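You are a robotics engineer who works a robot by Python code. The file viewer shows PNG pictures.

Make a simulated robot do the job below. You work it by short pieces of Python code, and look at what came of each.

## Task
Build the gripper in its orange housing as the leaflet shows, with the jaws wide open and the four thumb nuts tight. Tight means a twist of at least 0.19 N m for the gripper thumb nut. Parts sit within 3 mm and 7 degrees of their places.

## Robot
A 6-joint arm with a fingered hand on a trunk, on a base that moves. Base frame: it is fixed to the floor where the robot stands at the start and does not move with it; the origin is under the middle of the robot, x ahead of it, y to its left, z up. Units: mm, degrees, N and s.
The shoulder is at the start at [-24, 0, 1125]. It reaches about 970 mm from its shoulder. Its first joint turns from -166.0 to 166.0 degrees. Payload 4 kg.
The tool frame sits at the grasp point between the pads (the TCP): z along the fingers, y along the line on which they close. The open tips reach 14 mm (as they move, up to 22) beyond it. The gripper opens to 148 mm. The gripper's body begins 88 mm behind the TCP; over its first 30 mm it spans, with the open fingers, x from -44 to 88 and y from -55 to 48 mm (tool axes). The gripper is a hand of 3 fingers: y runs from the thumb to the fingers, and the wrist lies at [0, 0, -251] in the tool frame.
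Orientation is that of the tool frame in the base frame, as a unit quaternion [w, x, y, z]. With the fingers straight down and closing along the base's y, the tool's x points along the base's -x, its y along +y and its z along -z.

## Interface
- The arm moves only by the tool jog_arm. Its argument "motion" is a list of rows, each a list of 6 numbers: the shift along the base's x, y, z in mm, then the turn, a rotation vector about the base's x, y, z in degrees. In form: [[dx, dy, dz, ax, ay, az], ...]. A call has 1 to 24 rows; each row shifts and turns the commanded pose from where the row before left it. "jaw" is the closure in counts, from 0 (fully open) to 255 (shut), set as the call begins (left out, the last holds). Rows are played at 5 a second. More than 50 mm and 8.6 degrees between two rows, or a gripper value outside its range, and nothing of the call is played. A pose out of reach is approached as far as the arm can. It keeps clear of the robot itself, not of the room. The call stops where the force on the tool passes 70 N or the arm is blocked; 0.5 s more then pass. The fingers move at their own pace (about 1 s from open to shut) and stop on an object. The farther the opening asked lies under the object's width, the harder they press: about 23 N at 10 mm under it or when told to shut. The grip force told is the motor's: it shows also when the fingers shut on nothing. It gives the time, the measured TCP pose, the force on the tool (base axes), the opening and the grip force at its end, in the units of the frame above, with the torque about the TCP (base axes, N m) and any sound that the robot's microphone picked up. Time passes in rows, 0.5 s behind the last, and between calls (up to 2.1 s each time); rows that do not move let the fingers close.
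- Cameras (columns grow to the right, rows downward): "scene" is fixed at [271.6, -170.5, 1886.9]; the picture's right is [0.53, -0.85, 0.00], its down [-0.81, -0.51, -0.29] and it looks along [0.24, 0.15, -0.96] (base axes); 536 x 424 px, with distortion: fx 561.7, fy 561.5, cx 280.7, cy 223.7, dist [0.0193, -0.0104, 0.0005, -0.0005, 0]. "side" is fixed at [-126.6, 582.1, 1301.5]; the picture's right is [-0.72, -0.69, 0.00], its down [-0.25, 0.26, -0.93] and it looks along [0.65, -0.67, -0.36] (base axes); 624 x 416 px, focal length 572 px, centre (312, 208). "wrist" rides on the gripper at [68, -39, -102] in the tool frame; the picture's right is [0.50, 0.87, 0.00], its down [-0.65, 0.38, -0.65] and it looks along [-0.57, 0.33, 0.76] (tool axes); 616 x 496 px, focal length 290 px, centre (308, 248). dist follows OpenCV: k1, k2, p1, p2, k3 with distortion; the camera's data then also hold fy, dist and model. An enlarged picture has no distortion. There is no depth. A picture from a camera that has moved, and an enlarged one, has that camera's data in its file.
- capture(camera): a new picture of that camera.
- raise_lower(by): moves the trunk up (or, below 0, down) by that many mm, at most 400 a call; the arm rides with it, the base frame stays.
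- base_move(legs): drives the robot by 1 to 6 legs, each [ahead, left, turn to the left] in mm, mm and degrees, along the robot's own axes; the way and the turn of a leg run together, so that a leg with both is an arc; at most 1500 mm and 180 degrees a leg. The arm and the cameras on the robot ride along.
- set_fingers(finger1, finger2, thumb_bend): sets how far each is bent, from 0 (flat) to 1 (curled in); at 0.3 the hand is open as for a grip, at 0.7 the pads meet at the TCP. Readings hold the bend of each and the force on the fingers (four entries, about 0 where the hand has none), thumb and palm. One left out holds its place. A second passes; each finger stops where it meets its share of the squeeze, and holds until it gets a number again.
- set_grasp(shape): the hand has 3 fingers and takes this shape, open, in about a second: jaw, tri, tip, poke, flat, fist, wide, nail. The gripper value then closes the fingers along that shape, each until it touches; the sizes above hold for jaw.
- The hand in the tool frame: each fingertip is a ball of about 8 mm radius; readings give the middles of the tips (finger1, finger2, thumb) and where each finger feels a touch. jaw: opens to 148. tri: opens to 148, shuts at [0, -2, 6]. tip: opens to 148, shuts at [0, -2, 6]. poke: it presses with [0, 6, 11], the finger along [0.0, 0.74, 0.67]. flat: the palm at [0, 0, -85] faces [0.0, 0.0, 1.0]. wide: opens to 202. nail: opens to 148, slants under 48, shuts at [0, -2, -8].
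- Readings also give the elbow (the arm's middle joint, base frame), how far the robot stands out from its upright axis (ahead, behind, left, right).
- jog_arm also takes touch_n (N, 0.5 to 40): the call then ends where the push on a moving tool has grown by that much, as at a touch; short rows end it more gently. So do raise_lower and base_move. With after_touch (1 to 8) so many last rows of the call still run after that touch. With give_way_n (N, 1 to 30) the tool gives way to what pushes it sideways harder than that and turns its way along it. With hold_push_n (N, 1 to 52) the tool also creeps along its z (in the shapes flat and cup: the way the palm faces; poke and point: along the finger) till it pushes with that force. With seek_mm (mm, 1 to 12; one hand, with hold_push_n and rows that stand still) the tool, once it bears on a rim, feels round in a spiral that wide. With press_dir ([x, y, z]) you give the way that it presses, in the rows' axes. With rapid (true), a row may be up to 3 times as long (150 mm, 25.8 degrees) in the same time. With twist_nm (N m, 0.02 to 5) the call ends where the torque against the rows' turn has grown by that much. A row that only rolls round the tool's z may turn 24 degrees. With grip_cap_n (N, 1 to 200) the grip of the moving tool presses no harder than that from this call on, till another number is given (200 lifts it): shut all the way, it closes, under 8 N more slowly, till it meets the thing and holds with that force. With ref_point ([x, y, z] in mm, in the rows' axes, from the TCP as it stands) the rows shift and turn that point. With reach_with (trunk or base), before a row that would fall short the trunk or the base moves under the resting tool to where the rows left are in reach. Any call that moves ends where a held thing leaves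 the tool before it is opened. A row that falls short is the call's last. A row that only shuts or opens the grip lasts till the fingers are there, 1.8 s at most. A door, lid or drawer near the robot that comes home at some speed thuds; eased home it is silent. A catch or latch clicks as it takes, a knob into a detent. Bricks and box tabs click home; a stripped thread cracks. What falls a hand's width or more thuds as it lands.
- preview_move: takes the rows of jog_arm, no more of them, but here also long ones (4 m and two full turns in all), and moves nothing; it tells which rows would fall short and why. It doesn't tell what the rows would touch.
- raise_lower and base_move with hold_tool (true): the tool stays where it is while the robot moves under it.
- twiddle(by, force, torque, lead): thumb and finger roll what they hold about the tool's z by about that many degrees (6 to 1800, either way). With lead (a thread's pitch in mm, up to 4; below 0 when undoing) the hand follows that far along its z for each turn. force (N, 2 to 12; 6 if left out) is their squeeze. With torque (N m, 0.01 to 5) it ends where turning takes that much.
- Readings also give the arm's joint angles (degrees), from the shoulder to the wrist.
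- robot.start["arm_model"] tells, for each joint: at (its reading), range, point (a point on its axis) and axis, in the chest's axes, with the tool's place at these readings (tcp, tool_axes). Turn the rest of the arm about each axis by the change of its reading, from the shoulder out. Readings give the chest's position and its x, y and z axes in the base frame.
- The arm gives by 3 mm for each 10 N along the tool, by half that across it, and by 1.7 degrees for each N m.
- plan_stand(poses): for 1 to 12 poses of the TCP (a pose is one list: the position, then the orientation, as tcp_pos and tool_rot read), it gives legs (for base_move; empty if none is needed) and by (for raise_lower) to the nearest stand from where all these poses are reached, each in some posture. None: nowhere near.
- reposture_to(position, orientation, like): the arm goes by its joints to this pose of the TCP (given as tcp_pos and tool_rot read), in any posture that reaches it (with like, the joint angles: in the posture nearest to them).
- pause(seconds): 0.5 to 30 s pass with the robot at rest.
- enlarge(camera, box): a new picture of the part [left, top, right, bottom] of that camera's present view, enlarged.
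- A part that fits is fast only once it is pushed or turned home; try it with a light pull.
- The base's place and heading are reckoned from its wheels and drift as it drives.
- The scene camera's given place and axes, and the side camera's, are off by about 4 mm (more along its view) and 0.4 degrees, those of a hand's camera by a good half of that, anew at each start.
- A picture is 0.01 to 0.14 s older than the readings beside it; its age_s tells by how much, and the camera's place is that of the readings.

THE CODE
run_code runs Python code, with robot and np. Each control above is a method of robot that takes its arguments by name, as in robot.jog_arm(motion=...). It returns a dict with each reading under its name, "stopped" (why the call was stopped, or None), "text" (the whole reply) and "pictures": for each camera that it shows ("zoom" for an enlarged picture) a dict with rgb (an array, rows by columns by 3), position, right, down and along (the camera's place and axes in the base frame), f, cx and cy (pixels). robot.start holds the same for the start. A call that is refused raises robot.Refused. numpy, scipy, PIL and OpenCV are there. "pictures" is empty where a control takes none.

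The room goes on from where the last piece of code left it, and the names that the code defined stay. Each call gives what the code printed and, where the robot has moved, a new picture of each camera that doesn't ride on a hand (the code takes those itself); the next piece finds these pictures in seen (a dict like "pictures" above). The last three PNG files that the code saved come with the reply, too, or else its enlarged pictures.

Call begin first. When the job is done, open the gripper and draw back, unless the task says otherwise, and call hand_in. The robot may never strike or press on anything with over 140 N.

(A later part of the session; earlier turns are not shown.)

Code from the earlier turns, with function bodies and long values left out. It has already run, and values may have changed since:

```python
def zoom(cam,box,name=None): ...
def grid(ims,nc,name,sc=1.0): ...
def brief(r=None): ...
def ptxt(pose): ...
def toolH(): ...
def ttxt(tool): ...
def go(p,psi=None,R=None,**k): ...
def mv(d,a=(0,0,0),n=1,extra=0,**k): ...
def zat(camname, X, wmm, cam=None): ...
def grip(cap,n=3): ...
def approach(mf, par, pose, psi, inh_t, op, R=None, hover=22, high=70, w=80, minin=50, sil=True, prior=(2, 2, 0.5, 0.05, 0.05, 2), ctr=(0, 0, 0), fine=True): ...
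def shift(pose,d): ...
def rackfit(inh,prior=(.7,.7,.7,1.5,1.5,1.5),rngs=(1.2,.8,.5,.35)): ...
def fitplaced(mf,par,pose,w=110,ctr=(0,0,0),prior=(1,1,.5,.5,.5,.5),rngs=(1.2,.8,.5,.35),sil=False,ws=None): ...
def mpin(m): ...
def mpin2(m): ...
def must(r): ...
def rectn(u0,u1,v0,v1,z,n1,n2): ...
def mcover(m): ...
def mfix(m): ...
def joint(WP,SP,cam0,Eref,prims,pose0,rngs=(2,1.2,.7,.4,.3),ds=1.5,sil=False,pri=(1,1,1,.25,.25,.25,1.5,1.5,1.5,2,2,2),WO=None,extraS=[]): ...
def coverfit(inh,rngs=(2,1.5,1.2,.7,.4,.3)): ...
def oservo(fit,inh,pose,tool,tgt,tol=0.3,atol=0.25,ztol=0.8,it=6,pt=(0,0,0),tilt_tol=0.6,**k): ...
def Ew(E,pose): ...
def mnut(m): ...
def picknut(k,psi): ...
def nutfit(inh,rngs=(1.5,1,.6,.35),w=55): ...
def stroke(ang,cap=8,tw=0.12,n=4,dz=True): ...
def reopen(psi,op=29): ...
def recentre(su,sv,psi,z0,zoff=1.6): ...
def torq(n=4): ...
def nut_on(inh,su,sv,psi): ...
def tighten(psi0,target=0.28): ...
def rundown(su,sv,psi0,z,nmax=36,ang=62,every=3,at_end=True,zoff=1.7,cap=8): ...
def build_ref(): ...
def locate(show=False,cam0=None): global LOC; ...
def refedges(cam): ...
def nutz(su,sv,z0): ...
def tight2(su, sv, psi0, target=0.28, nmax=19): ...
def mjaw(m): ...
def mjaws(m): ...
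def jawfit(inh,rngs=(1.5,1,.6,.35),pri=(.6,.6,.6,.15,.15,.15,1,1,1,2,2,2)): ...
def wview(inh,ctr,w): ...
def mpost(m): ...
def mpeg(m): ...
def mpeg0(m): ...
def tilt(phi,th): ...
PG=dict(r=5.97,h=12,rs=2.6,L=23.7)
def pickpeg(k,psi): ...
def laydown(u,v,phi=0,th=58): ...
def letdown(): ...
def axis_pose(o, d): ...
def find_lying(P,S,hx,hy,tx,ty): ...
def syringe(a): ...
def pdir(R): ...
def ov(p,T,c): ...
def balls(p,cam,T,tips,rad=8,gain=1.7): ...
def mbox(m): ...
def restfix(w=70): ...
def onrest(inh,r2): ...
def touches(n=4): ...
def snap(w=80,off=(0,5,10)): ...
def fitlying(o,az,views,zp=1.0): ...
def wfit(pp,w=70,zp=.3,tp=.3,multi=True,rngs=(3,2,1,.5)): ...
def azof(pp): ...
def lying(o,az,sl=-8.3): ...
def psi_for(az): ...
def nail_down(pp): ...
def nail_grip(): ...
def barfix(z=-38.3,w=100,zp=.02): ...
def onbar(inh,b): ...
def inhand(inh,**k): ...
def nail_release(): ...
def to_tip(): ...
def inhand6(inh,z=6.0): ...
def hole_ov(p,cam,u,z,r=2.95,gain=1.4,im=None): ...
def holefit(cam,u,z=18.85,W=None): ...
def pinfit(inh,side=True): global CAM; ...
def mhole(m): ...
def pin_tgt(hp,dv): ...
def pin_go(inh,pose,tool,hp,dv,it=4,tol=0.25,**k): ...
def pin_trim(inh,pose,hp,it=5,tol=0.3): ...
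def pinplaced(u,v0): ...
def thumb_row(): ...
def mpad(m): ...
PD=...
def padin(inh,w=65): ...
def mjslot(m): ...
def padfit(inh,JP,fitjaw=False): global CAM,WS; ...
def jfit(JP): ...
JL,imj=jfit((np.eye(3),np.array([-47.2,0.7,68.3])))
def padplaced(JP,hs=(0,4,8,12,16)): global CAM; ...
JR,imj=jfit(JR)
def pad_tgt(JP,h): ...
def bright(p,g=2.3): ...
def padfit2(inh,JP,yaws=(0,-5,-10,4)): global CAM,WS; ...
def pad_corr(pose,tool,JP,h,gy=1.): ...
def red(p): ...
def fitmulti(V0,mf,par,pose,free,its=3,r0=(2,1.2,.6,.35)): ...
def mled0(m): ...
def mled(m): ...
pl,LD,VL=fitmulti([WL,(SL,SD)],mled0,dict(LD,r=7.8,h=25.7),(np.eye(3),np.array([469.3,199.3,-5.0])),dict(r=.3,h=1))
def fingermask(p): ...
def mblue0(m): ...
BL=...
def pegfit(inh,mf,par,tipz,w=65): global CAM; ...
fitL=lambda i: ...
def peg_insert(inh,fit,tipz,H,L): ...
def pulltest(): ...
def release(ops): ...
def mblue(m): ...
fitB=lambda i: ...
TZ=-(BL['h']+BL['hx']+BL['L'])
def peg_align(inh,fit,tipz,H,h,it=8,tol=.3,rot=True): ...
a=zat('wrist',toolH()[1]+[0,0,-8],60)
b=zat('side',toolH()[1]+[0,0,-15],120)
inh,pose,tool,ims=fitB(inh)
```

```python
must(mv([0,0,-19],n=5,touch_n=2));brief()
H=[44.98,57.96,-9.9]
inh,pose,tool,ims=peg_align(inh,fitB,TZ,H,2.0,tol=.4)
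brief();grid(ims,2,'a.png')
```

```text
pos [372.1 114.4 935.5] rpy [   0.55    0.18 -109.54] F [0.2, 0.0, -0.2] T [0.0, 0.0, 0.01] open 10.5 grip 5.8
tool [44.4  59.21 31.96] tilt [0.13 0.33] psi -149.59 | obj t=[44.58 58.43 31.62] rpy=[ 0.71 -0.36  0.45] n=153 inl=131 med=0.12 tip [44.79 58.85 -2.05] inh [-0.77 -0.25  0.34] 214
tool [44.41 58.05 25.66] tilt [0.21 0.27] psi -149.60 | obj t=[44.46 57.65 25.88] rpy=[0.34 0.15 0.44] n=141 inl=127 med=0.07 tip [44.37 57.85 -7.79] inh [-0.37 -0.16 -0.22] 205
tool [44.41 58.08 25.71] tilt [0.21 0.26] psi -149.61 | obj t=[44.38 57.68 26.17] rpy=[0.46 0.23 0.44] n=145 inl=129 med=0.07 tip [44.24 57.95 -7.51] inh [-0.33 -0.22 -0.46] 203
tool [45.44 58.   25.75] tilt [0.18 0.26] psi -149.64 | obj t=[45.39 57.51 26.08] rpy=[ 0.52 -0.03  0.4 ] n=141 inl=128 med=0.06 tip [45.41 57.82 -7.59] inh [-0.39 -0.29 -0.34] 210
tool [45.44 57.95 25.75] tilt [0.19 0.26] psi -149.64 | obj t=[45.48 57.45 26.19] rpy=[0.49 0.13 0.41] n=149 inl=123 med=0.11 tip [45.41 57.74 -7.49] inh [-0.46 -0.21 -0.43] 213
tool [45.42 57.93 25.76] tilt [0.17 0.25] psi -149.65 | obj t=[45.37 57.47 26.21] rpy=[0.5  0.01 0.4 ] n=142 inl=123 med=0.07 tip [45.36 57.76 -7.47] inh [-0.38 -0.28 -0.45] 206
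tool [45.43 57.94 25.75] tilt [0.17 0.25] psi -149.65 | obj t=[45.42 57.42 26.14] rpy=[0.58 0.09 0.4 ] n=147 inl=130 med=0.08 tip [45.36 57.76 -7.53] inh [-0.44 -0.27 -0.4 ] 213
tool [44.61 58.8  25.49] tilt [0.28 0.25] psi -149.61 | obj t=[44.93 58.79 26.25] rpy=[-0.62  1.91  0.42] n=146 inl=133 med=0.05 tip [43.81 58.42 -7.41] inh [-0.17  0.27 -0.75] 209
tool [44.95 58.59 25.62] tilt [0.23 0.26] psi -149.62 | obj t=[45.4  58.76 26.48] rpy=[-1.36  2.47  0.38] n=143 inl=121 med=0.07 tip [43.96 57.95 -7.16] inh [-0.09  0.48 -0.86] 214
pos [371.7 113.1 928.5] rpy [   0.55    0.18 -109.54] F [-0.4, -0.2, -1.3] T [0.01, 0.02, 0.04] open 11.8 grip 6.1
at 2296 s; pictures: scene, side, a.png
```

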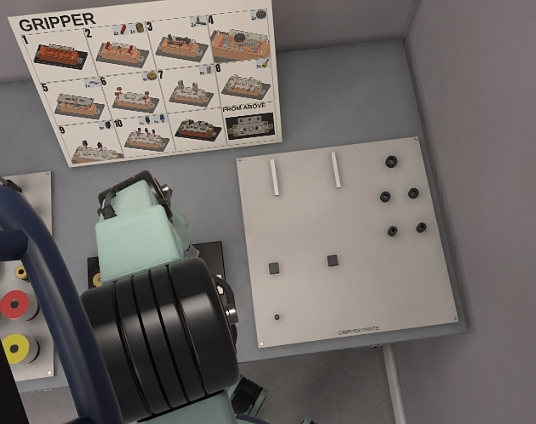

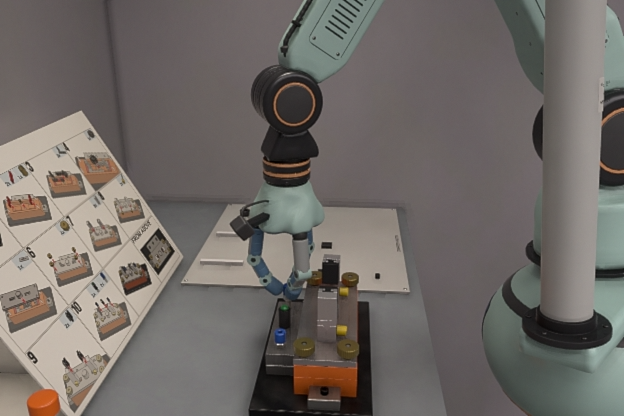

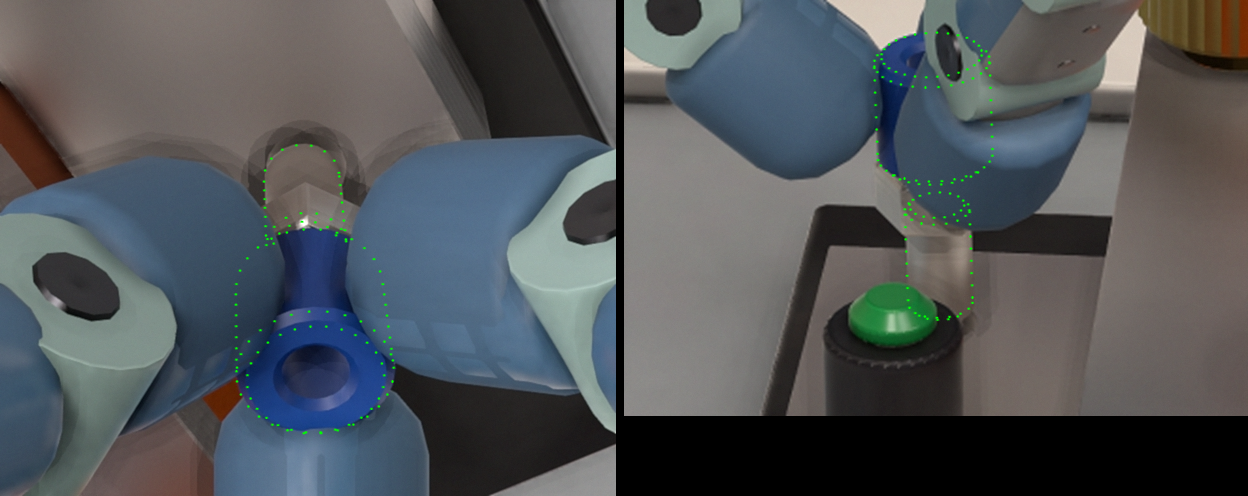

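```python
r=robot.pause(seconds=1.0);print(r['text'])
a=robot.capture(camera='wrist')['pictures']['wrist'];b=zat('side',[45,50,20],160)
c=zat('wrist',[45,58,-8],30)
grid([bright(a,1.5),b,bright(c,1.8)],3,'a.png')
```

```text
time: 2296.6
tcp_pos: [371.6, 113.1, 928.5]
tool_rot: [0.003, 0.817, 0.577, 0.004]
contact_force: [-0.7, 0.0, 1.1]
mean force: [0.17, -0.02, -0.11]
ft_torque: [0.01, 0.0, -0.04]
opening: 10.0
grip_force: 5.9
shape: tip
bend: [0.68, 0.68, 0.67]
finger forces: [4.3, 5.2, 0.1, 0.0, 5.5, 0.0]
fingertips: [[11.1, 6.2, 6.1], [-11.0, 5.7, 6.4], [-0.2, -12.1, 6.4]]
touch: [[5.0, 2.6, 6.5], [-5.7, 2.8, 5.7], [-1.1, -6.7, 6.8]]
joint angles: [-52.2, 19.2, 0.0, 123.8, -12.0, 32.6, 81.5]
elbow: [256.9, -77.1, 1452.3]
trunk travel left (down, up): [-275.0, 42.0]
robot x, y, heading: [140.9, -201.4, -0.2]
stands out: [284.0, 278.0, 420.0, 260.0]
chest position: [86.5, -198.8, 1128.5]
chest axes: [[0.9912, -0.0031, -0.1322], [0.0032, 1.0, 0.0], [0.1322, -0.0004, 0.9912]]
at 2297 s; pictures: scene, side, a.png
```

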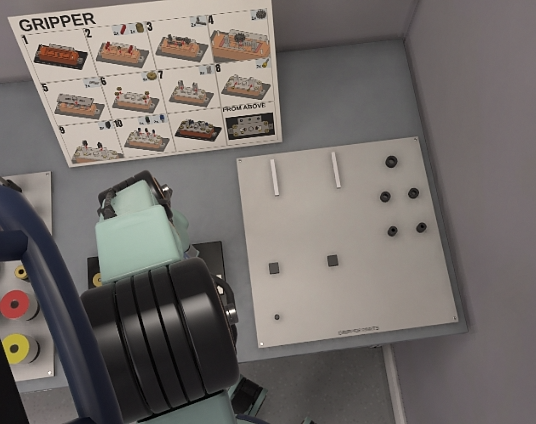

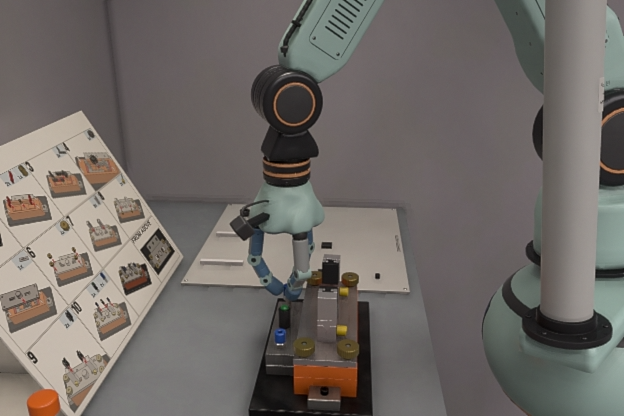

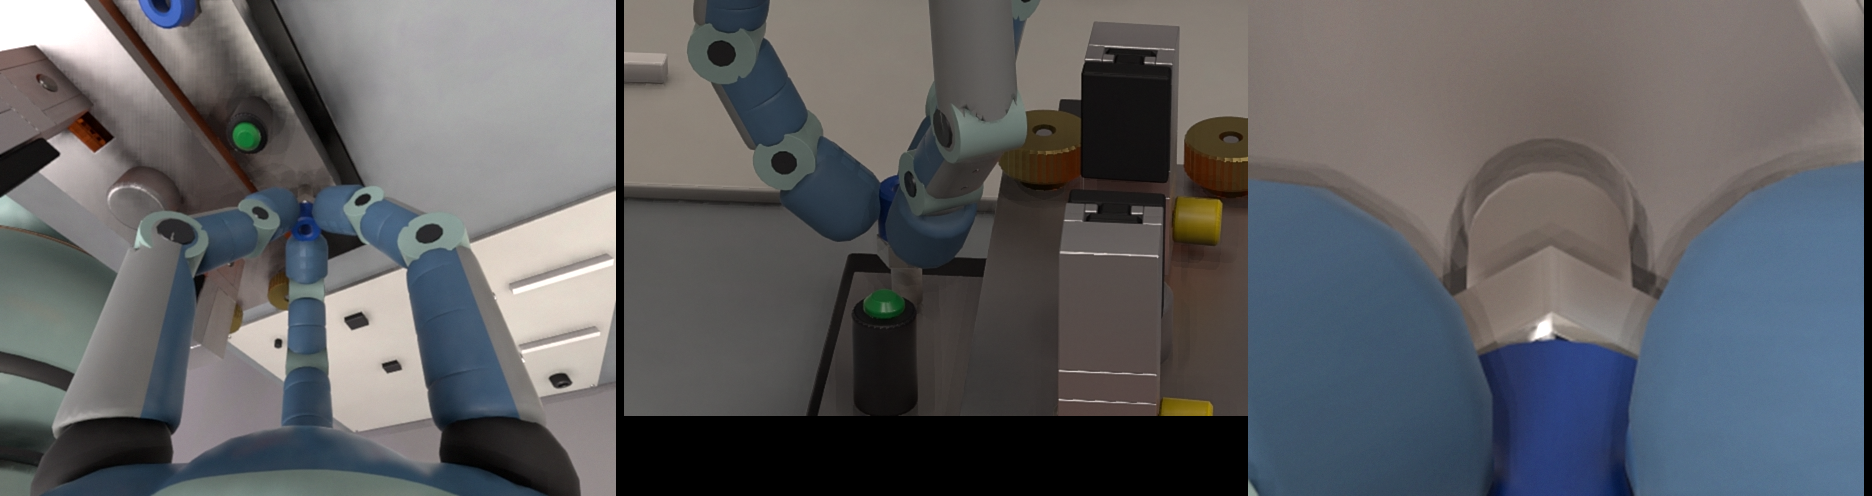

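```python
inh,pose,tool,ims=peg_align(inh,fitB,TZ,H,1.2,it=3,tol=.5)
r=mv([0,0,-5],n=8,touch_n=2);brief()
inh,pose,tool,ims2=fitB(inh)
grid(ims+ims2,2,'a.png')
```

```text
tool [44.94 58.6  25.62] tilt [0.24 0.25] psi -149.61 | obj t=[45.2  58.22 25.99] rpy=[-0.72  0.33  0.4 ] n=143 inl=123 med=0.11 tip [45.01 57.8  -7.69] inh [-0.45  0.04 -0.37] 211
pos [372.4 114.2 928.1] rpy [   0.55    0.18 -109.54] F [0.1, 0.1, 1.0] T [0.0, 0.0, 0.03] open 10.1 grip 5.7 STOP:stopped in row 5: the force on the tool changed by as much as was asked; the commanded pose now lies on the row's line, as far along as the tool got
tool [45.27 58.62 24.63] tilt [0.36 0.36] psi -149.48 | obj t=[45.79 57.98 24.31] rpy=[-0.48  0.01  0.53] n=135 inl=112 med=0.08 tip [45.79 57.7  -9.36] inh [-0.81  0.13  0.32] 210
at 2298 s; pictures: scene, side, a.png
```

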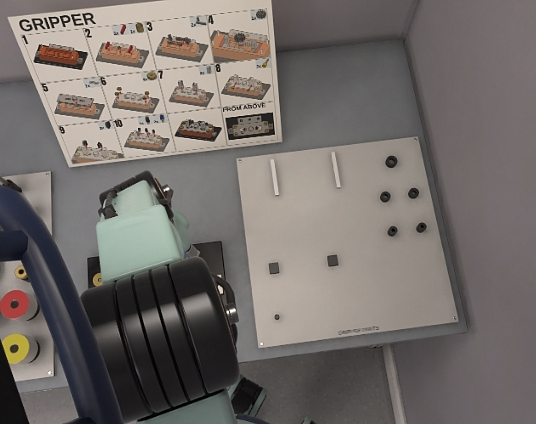

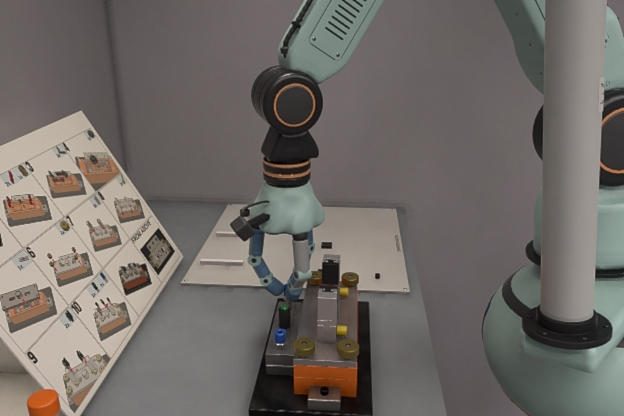

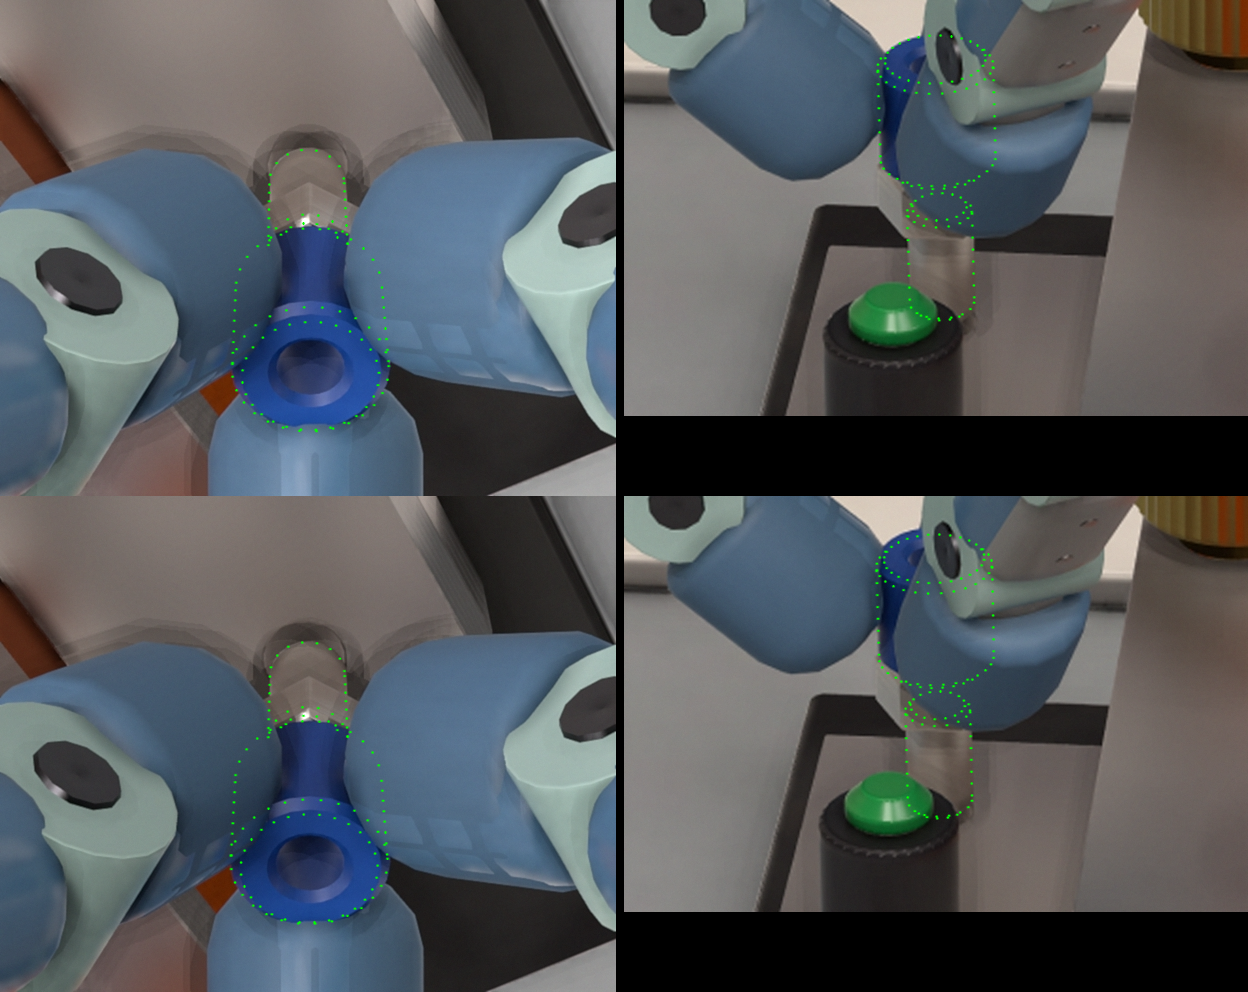

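```python
mv([-0.7,0.2,1.2],n=2);brief()
inh,pose,tool,ims=peg_align(inh,fitB,TZ,H,1.0,it=3,tol=.45,rot=False)
r=mv([0,0,-5],n=8,touch_n=2);brief()
inh,pose,tool,ims2=fitB(inh)
grid(ims+ims2,2,'a.png')
```

```text
pos [372.2 112.8 929.1] rpy [   0.55    0.18 -109.54] F [0.4, 0.5, -0.1] T [-0.01, 0.01, 0.02] open 12.0 grip 6.0
tool [45.27 58.53 25.83] tilt [0.2  0.27] psi -149.61 | obj t=[46.03 57.97 26.24] rpy=[-0.05  3.66  0.41] n=149 inl=131 med=0.06 tip [43.89 57.93 -7.37] inh [-0.87  0.37 -0.4 ] 208
tool [45.37 58.52 24.7 ] tilt [0.21 0.26] psi -149.62 | obj t=[46.29 57.93 24.87] rpy=[-0.05  3.82  0.41] n=149 inl=129 med=0.07 tip [44.04 57.88 -8.73] inh [-0.97  0.49 -0.17] 209
tool [46.41 58.41 24.67] tilt [0.22 0.27] psi -149.62 | obj t=[47.05 57.85 25.3 ] rpy=[0.02 3.52 0.41] n=151 inl=129 med=0.07 tip [44.98 57.85 -8.31] inh [-0.81  0.27 -0.63] 214
pos [373.2 112.9 927.9] rpy [   0.55    0.18 -109.54] F [0.4, 0.0, 0.3] T [0.02, 0.02, 0.0] open 10.6 grip 5.5 STOP:stopped in row 4: the force on the tool changed by as much as was asked; the commanded pose now lies on the row's line, as far along as the tool got
tool [46.33 58.35 24.48] tilt [0.23 0.28] psi -149.59 | obj t=[47.01 58.03 24.83] rpy=[0.18 1.74 0.44] n=146 inl=109 med=0.09 tip [45.99 58.13 -8.84] inh [-0.62  0.43 -0.35] 213
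at 2301 s; pictures: scene, side, a.png
```

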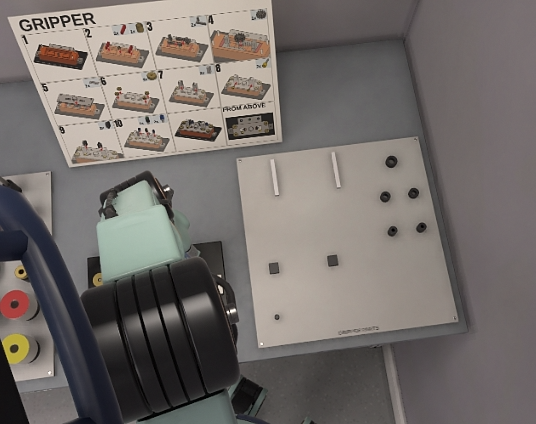

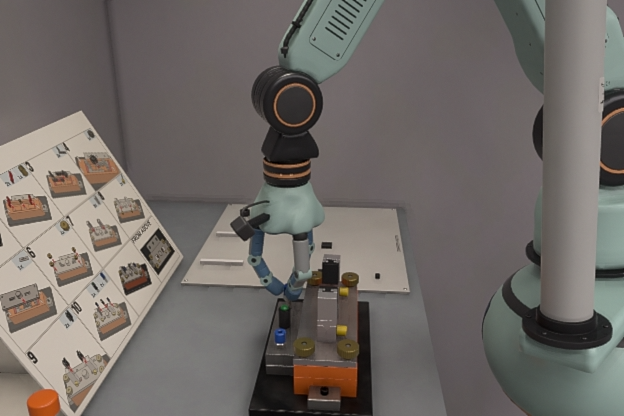

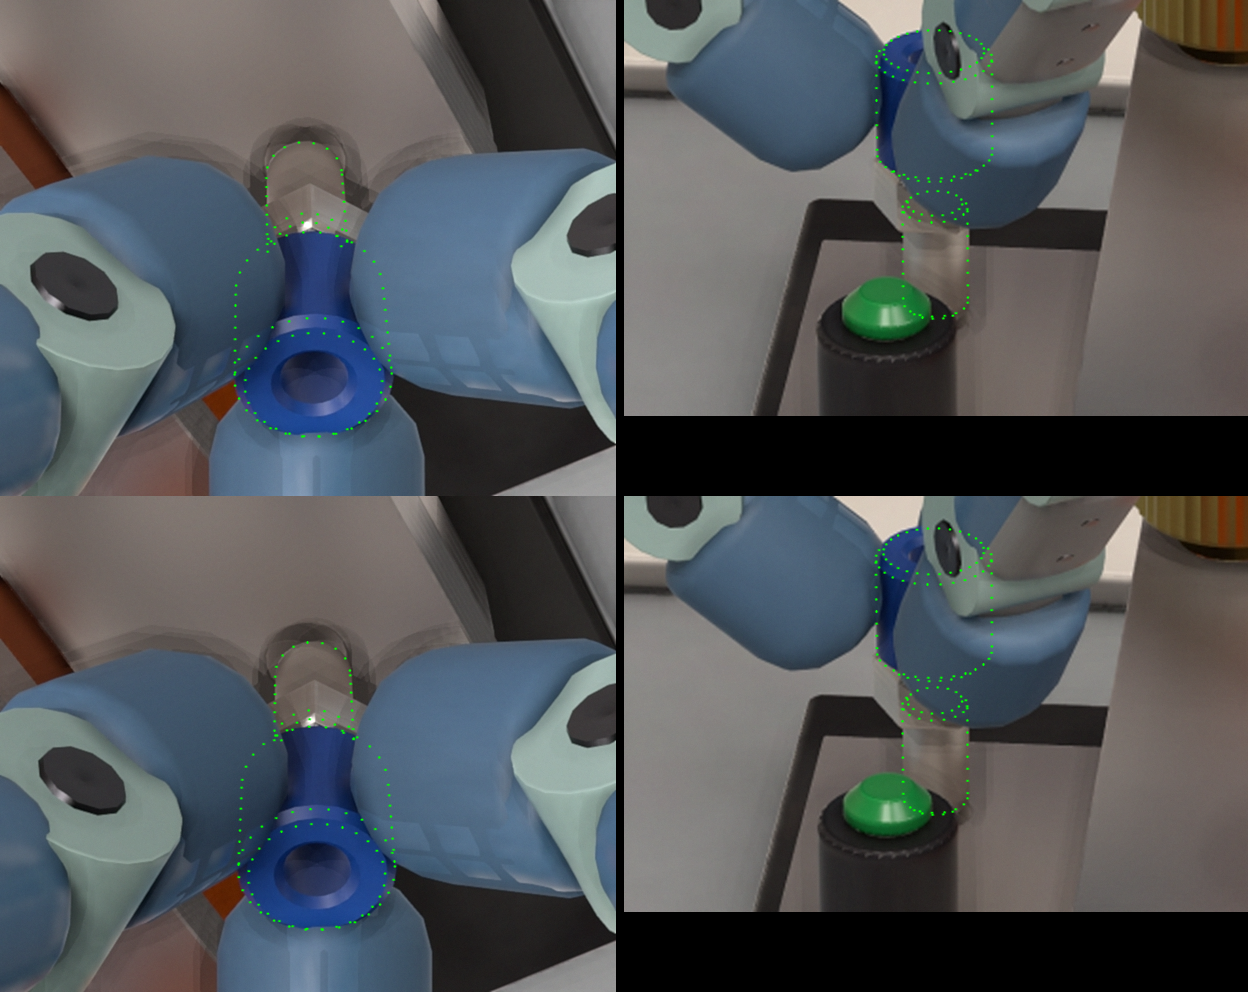

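```python
mv([-1,0,5],n=4);brief()
for i in range(6):
    r=robot.pause(seconds=0.5);print(r['opening'],r['grip_force'],r['finger forces'],r['bend'],r['mean force'])
    inh,pose,tool,ims=fitB(inh)
grid(ims,2,'a.png')
```

```text
pos [372.5 113.9 934.3] rpy [   0.55    0.18 -109.54] F [-0.2, -0.6, 0.1] T [0.01, 0.01, 0.0] open 11.8 grip 5.6
11.8 5.8 [4.9, 5.5, 0.0, 0.1, 5.0, 0.0] [0.68, 0.68, 0.66] [0.04, -0.04, 0.42]
tool [43.52 59.32 31.28] tilt [-0.47  0.55] psi -149.50 | obj t=[44.77 57.88 29.44] rpy=[0.58 0.91 0.56] n=150 inl=114 med=0.10 tip [44.23 58.22 -4.24] inh [-1.88  0.33  1.83] 193
11.8 6.0 [5.0, 5.5, 0.0, 0.0, 5.0, 0.1] [0.68, 0.68, 0.66] [-0.28, -0.14, 0.01]
tool [44.91 58.38 29.12] tilt [0.2  0.28] psi -149.61 | obj t=[45.67 57.85 28.83] rpy=[-0.55  1.52  0.42] n=161 inl=139 med=0.08 tip [44.78 57.52 -4.83] inh [-0.84  0.38  0.29] 218
11.8 6.5 [4.8, 5.5, 0.0, 0.0, 5.1, 0.0] [0.68, 0.68, 0.67] [0.07, -0.46, 0.24]
tool [44.89 58.39 29.12] tilt [0.21 0.28] psi -149.61 | obj t=[45.46 57.59 28.88] rpy=[-0.08  1.21  0.44] n=160 inl=143 med=0.07 tip [44.75 57.54 -4.8 ] inh [-0.98  0.09  0.25] 216
10.9 6.1 [4.3, 5.5, 0.1, 0.0, 5.3, 0.1] [0.68, 0.68, 0.67] [-0.05, 0.0, 0.0]
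tool [43.56 59.29 31.25] tilt [-0.47  0.54] psi -149.50 | obj t=[45.25 57.92 28.6 ] rpy=[ 0.67 -0.99  0.57] n=141 inl=105 med=0.08 tip [45.83 58.32 -5.07] inh [-2.06  0.73  2.64] 197
10.9 5.6 [4.3, 5.5, 0.0, 0.1, 5.2, 0.0] [0.68, 0.68, 0.67] [0.02, -0.24, 0.06]
tool [44.91 58.39 29.1 ] tilt [0.21 0.28] psi -149.61 | obj t=[45.79 57.39 28.14] rpy=[1.35 0.01 0.45] n=161 inl=131 med=0.09 tip [45.77 58.18 -5.53] inh [-1.3   0.25  0.97] 227
10.9 6.0 [4.5, 5.5, 0.0, 0.1, 5.3, 0.0] [0.68, 0.68, 0.67] [0.04, -0.09, -0.13]
tool [44.92 58.38 29.11] tilt [0.21 0.28] psi -149.61 | obj t=[45.51 57.5  28.69] rpy=[ 1.33 -0.08  0.45] n=158 inl=138 med=0.08 tip [45.54 58.28 -4.98] inh [-1.06  0.06  0.42] 224
at 2306 s; pictures: scene, side, a.png
```

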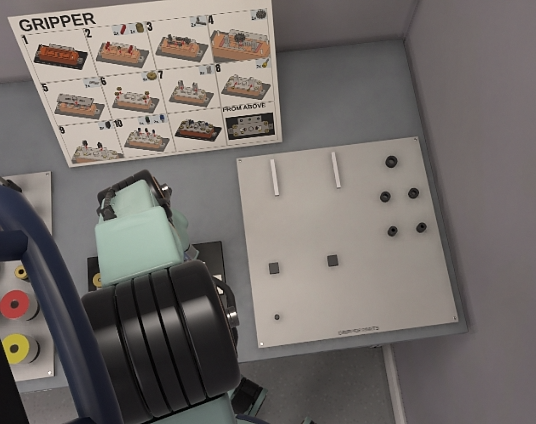

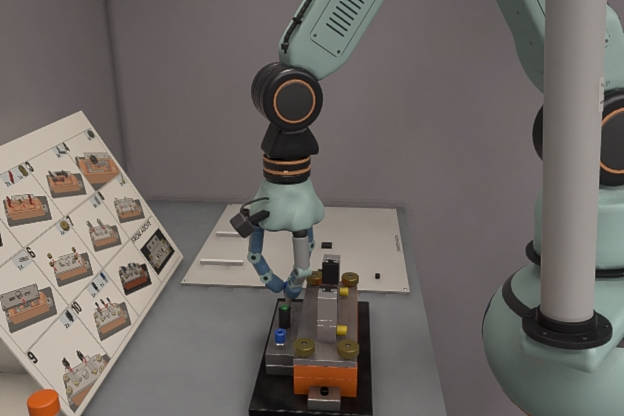

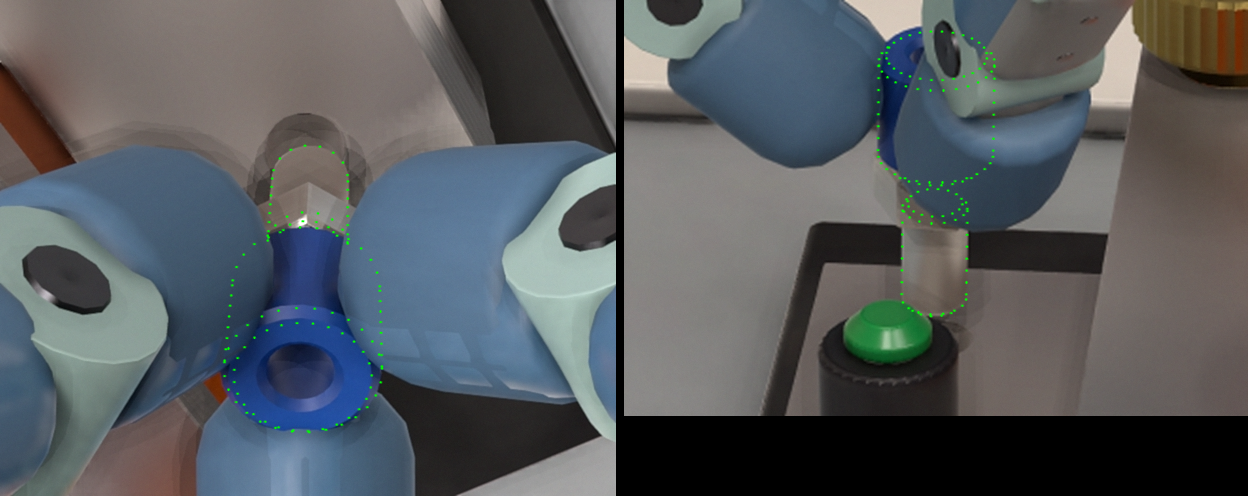

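```python
mv([-0.4,0,0])
for tr in range(4):
    r=mv([0,0,-(shift(pose,[0,0,TZ])[1][2]+14)],n=10,touch_n=2.2);brief()
    inh,pose,tool,ims=fitB(inh);tip=shift(pose,[0,0,TZ])[1]
    if tip[2]<-11.3: print('in');break
    e=np.array(H)-tip
    mv([e[0]*.9,e[1]*.9,0.8],n=2,touch_n=3);brief()
    inh,pose,tool,ims=fitB(inh)
grid(ims,2,'a.png')
```

```text
pos [371.4 114.  923.3] rpy [   0.55    0.18 -109.54] F [0.2, -0.6, -0.5] T [0.02, 0.03, -0.03] open 11.0 grip 5.2
tool [44.11 58.69 19.65] tilt [0.37 0.38] psi -149.49 | obj t=[44.51 58.19 20.46] rpy=[-0.21 -1.27  0.59] n=115 inl=94 med=0.06 tip [ 45.25  58.08 -13.21] inh [-0.64  0.09 -0.8 ] 203
in
at 2308 s; pictures: scene, side, a.png
```

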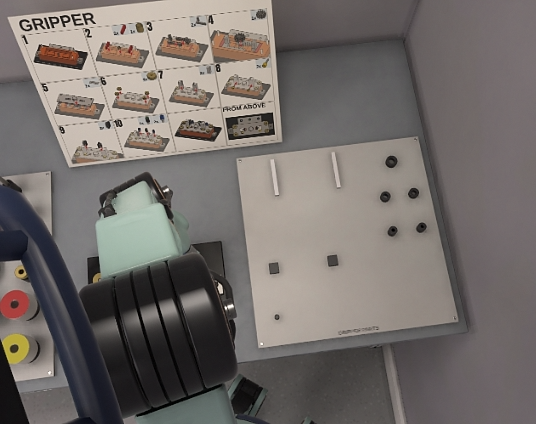

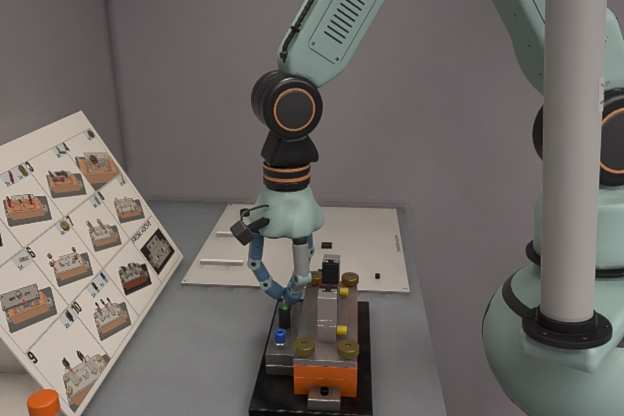

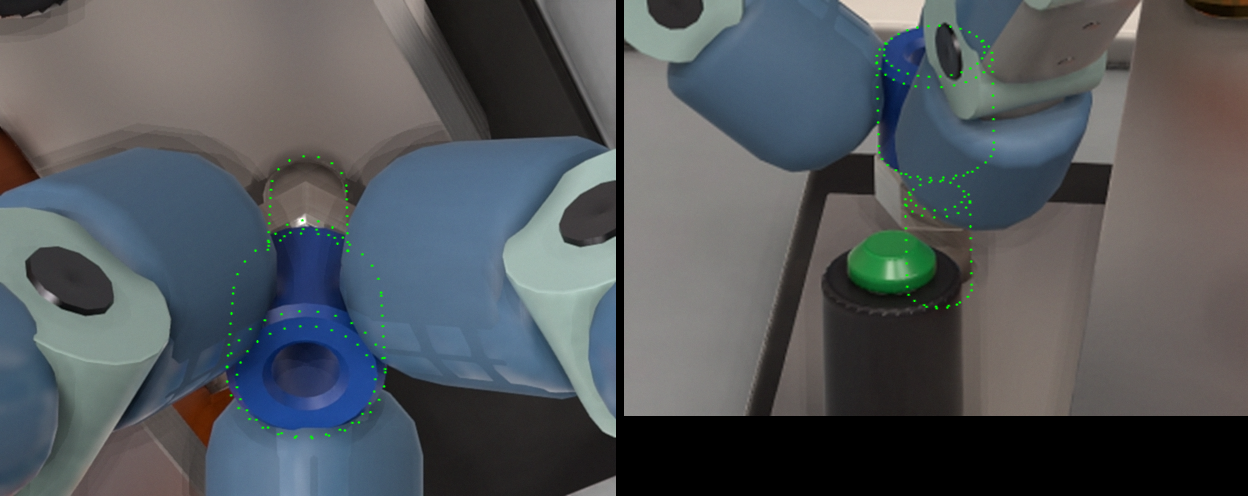

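```python
r=mv([0.3,0,-12.5],n=16,touch_n=4);brief();print(ttxt(toolH()))
inh,pose,tool,ims=fitB(inh)
grid(ims,2,'a.png')
```

```text
pos [372.  113.1 914. ] rpy [   0.55    0.18 -109.54] F [0.7, 0.0, 2.2] T [-0.03, 0.05, 0.0] open 12.0 grip 6.0 STOP:stopped in row 16: the force on the tool changed by as much as was asked; the commanded pose now lies on the row's line, as far along as the tool got heard:snap
tool [44.78 58.34 10.29] tilt [-0.18  0.51] psi -149.38
tool [44.75 58.22 10.02] tilt [0.21 0.3 ] psi -149.64 | obj t=[44.43 58.19 11.5 ] rpy=[-1.43 -3.65  0.5 ] n=107 inl=91 med=0.07 tip [ 46.58  57.37 -22.1 ] inh [ 0.13 -0.29 -1.48] 196
at 2312 s; pictures: scene, side, a.png
```

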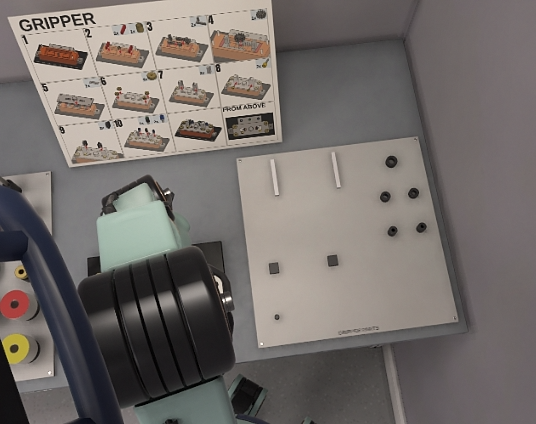

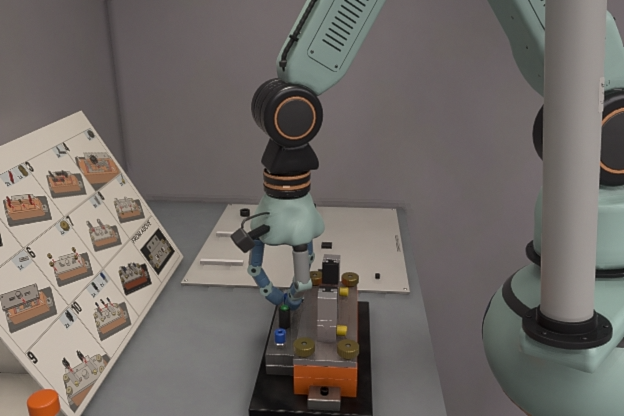

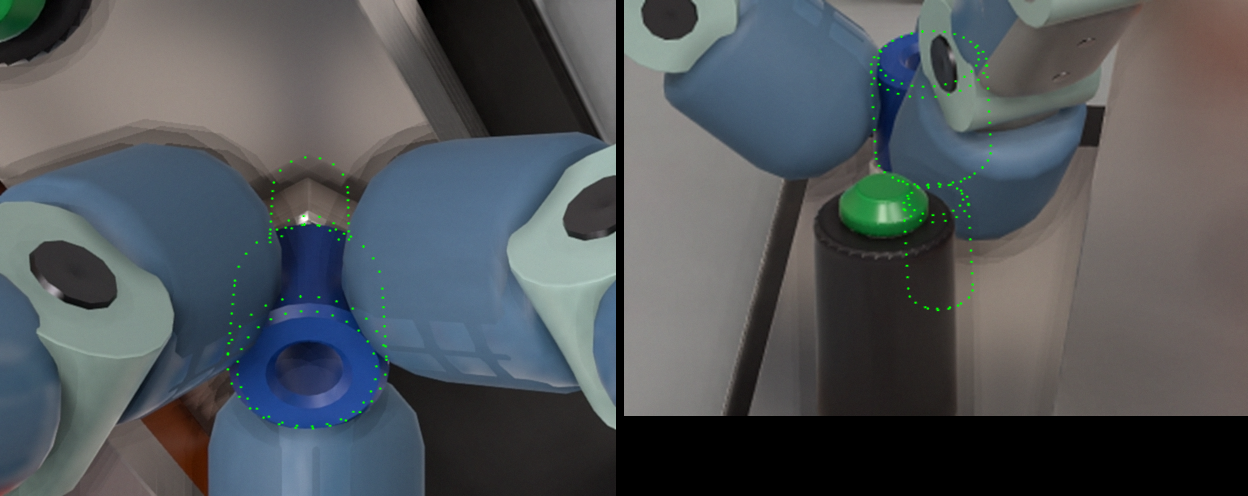

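```python
stuck=pulltest()
print(ttxt(toolH()))
if stuck:
    mv([0,0,-1.0],n=2,touch_n=3);brief()
    release((16,22));brief()
    must(mv([0,0,24],n=6,touch_n=4));mv([0,0,45],n=3);brief()
    a=zat('side',[0,58,5],90);b=zat('wrist',[45,58,5],70)
    grid([a,b],2,'a.png')
```

```text
pos [372.2 112.4 914.8] rpy [   0.55    0.18 -109.54] F [0.0, 0.2, -0.8] T [-0.03, -0.01, -0.01] open 11.6 grip 5.7 STOP:stopped in row 5: the force on the tool changed by as much as was asked; the commanded pose now lies on the row's line, as far along as the tool got
fast
tool [45.45 58.05 11.09] tilt [-0.18  0.51] psi -149.38
pos [372.2 112.4 914.7] rpy [   0.55    0.18 -109.54] F [-0.5, -0.5, -1.1] T [-0.04, 0.03, 0.0] open 11.6 grip 5.6
pos [372.4 115.9 913.9] rpy [   0.67   -0.05 -109.54] F [-0.2, 7.1, 1.4] T [-0.08, -0.01, 0.03] open 22.4 grip 0.2
pos [373.4 114.7 982.2] rpy [   0.57    0.02 -109.63] F [-0.4, 1.0, -0.1] T [0.01, -0.03, -0.02] open 23.5 grip 0.0
at 2321 s; pictures: scene, side, a.png
```

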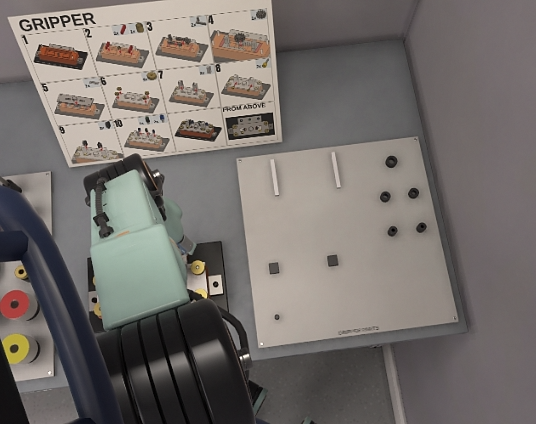

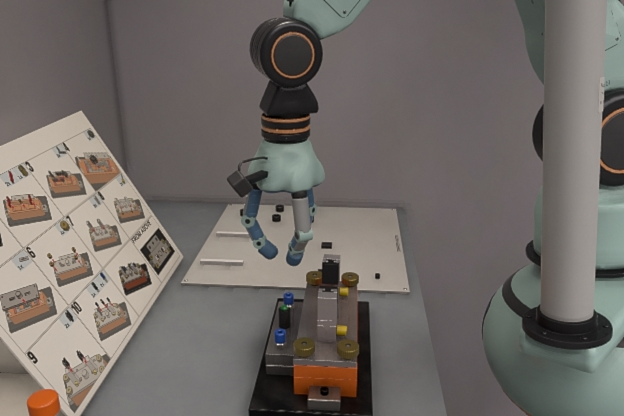

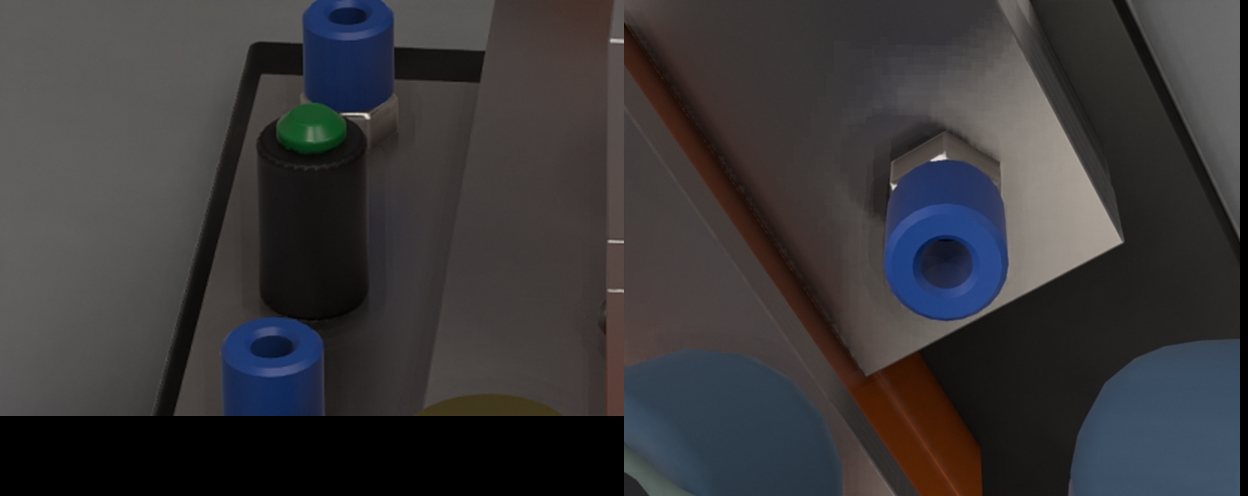

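```python
mv([0,0,50],n=2);go([330,40,130],-150)
a=zoom('scene',[165,95,285,160]);b=zoom('scene',[80,225,240,335]);c=zoom('scene',[60,110,180,175]);d=zoom('scene',[205,55,285,118])
grid([a,b,c,d],2,'a.png',1.5)
```

```text
at 2324 s; pictures: scene, side, a.png
```

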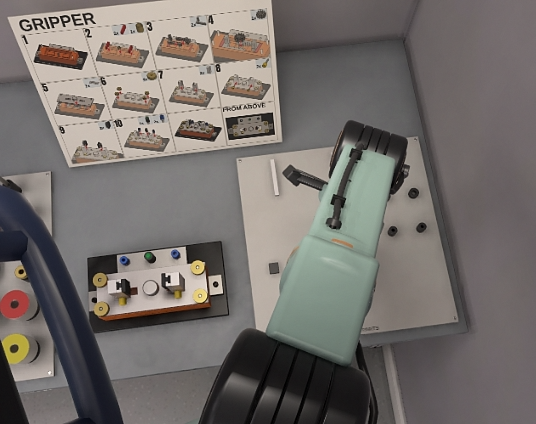

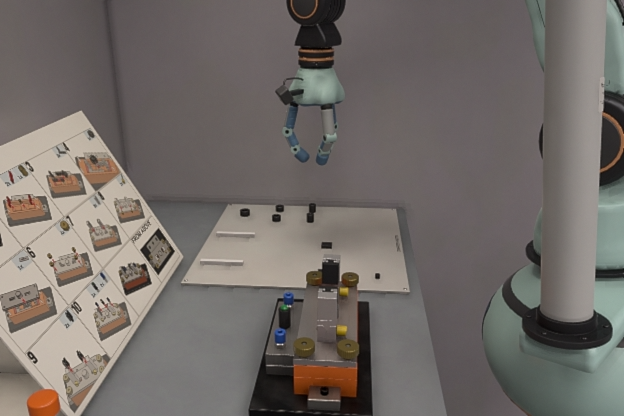

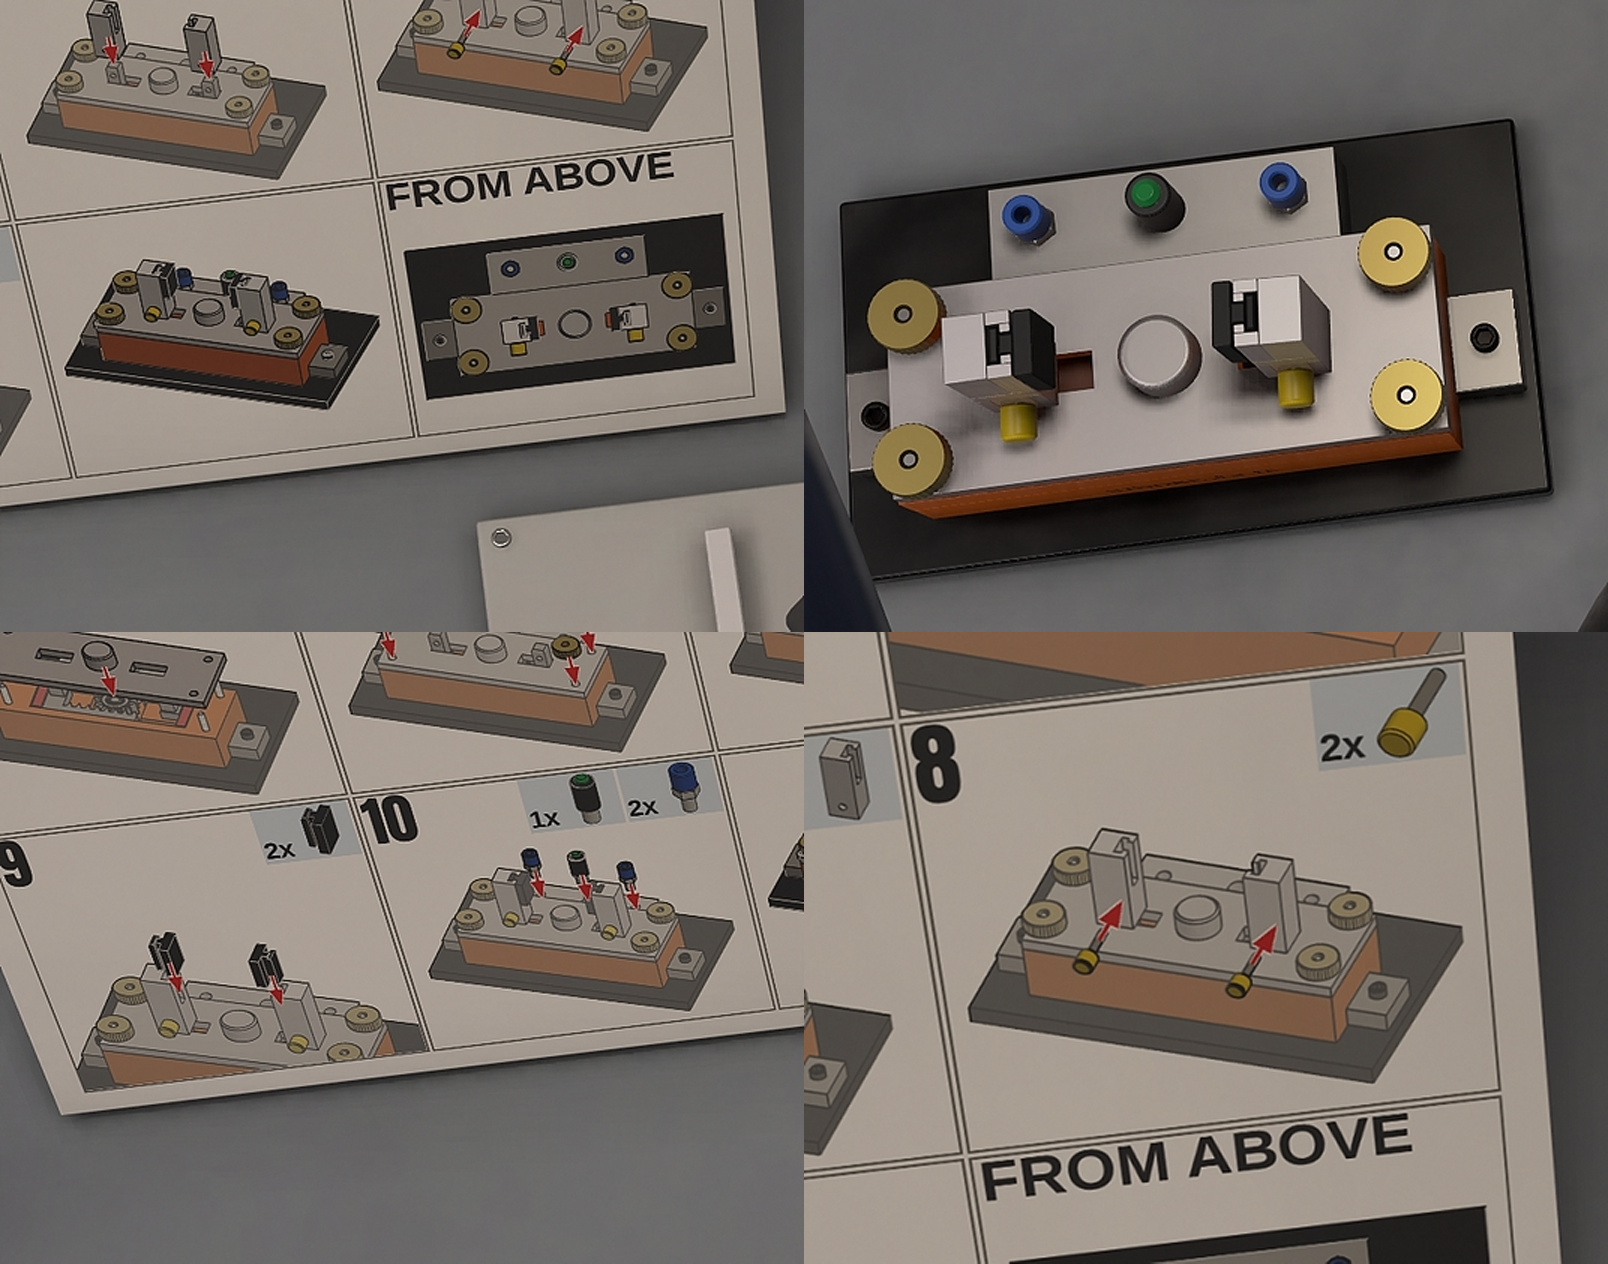

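```python
print(PD,PG,LD,BL)
print(ptxt(JL),ptxt(JR))
```

```text
{'t': 6.15, 'w': 10.85, 'H': 29.8, 'n': 4.35, 'wn': 3.55, 'th': 3.65, 'wh': 6.29, 'cc': 0.95} {'r': 5.97, 'h': 12, 'rs': 2.52, 'L': 23.65} {'r': np.float64(7.848016480065366), 'h': np.float64(25.595040740928205), 'rs': 4.9, 'L': 14.0} {'r': np.float64(6.900600041794235), 'h': np.float64(14.178114720916259), 'rs': 3.9, 'L': 13.2, 'hx': 6.3}
t=[-47.     0.76  67.87] rpy=[-0.04  0.39  0.07] t=[46.72  0.58 68.2 ] rpy=[  -0.04    0.04 -179.69]
at 2324 s; pictures: none, as the robot has not moved
```

```python
must(go([45,5,115],-150,touch_n=6) if False else go([150,20,125],-150));must(go([40,0,110],-150));brief()
qR,i1=padplaced(JR,hs=(0,2));JR2,i2=jfit(JR)
must(go([-45,0,110],-150));brief()
qL,i3=padplaced(JL,hs=(0,2));JL2,i4=jfit(JL)
grid(i1+i2+i3+i4,4,'a.png',0.8)
```

```text
pos [ 323.4   79.2 1014.5] rpy [   0.12   -0.23 -110.2 ] F [-0.2, 0.9, -0.3] T [-0.05, 0.02, 0.0] open 23.6 grip 0.1
pad t=[35.46  0.82 68.37] rpy=[ -0.02   0.19 176.41] n=524 inl=432 med=0.07 in jaw [11.25 -0.3   0.18]
jaw t=[46.81  0.18 68.1 ] rpy=[  0.03  -0.01 177.83] n=351 inl=298 med=0.08
pos [ 270.9  144.3 1013.8] rpy [  -0.09    0.07 -109.79] F [-1.1, -0.6, -0.4] T [0.02, 0.01, -0.03] open 23.6 grip 0.1
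pad t=[-35.73   0.35  68.13] rpy=[0.36 1.8  0.08] n=358 inl=301 med=0.08 in jaw [11.26 -0.43  0.34]
jaw t=[-47.06   0.5   67.85] rpy=[ 0.15  0.44 -0.09] n=389 inl=369 med=0.05
at 2329 s; pictures: scene, side, a.png
```

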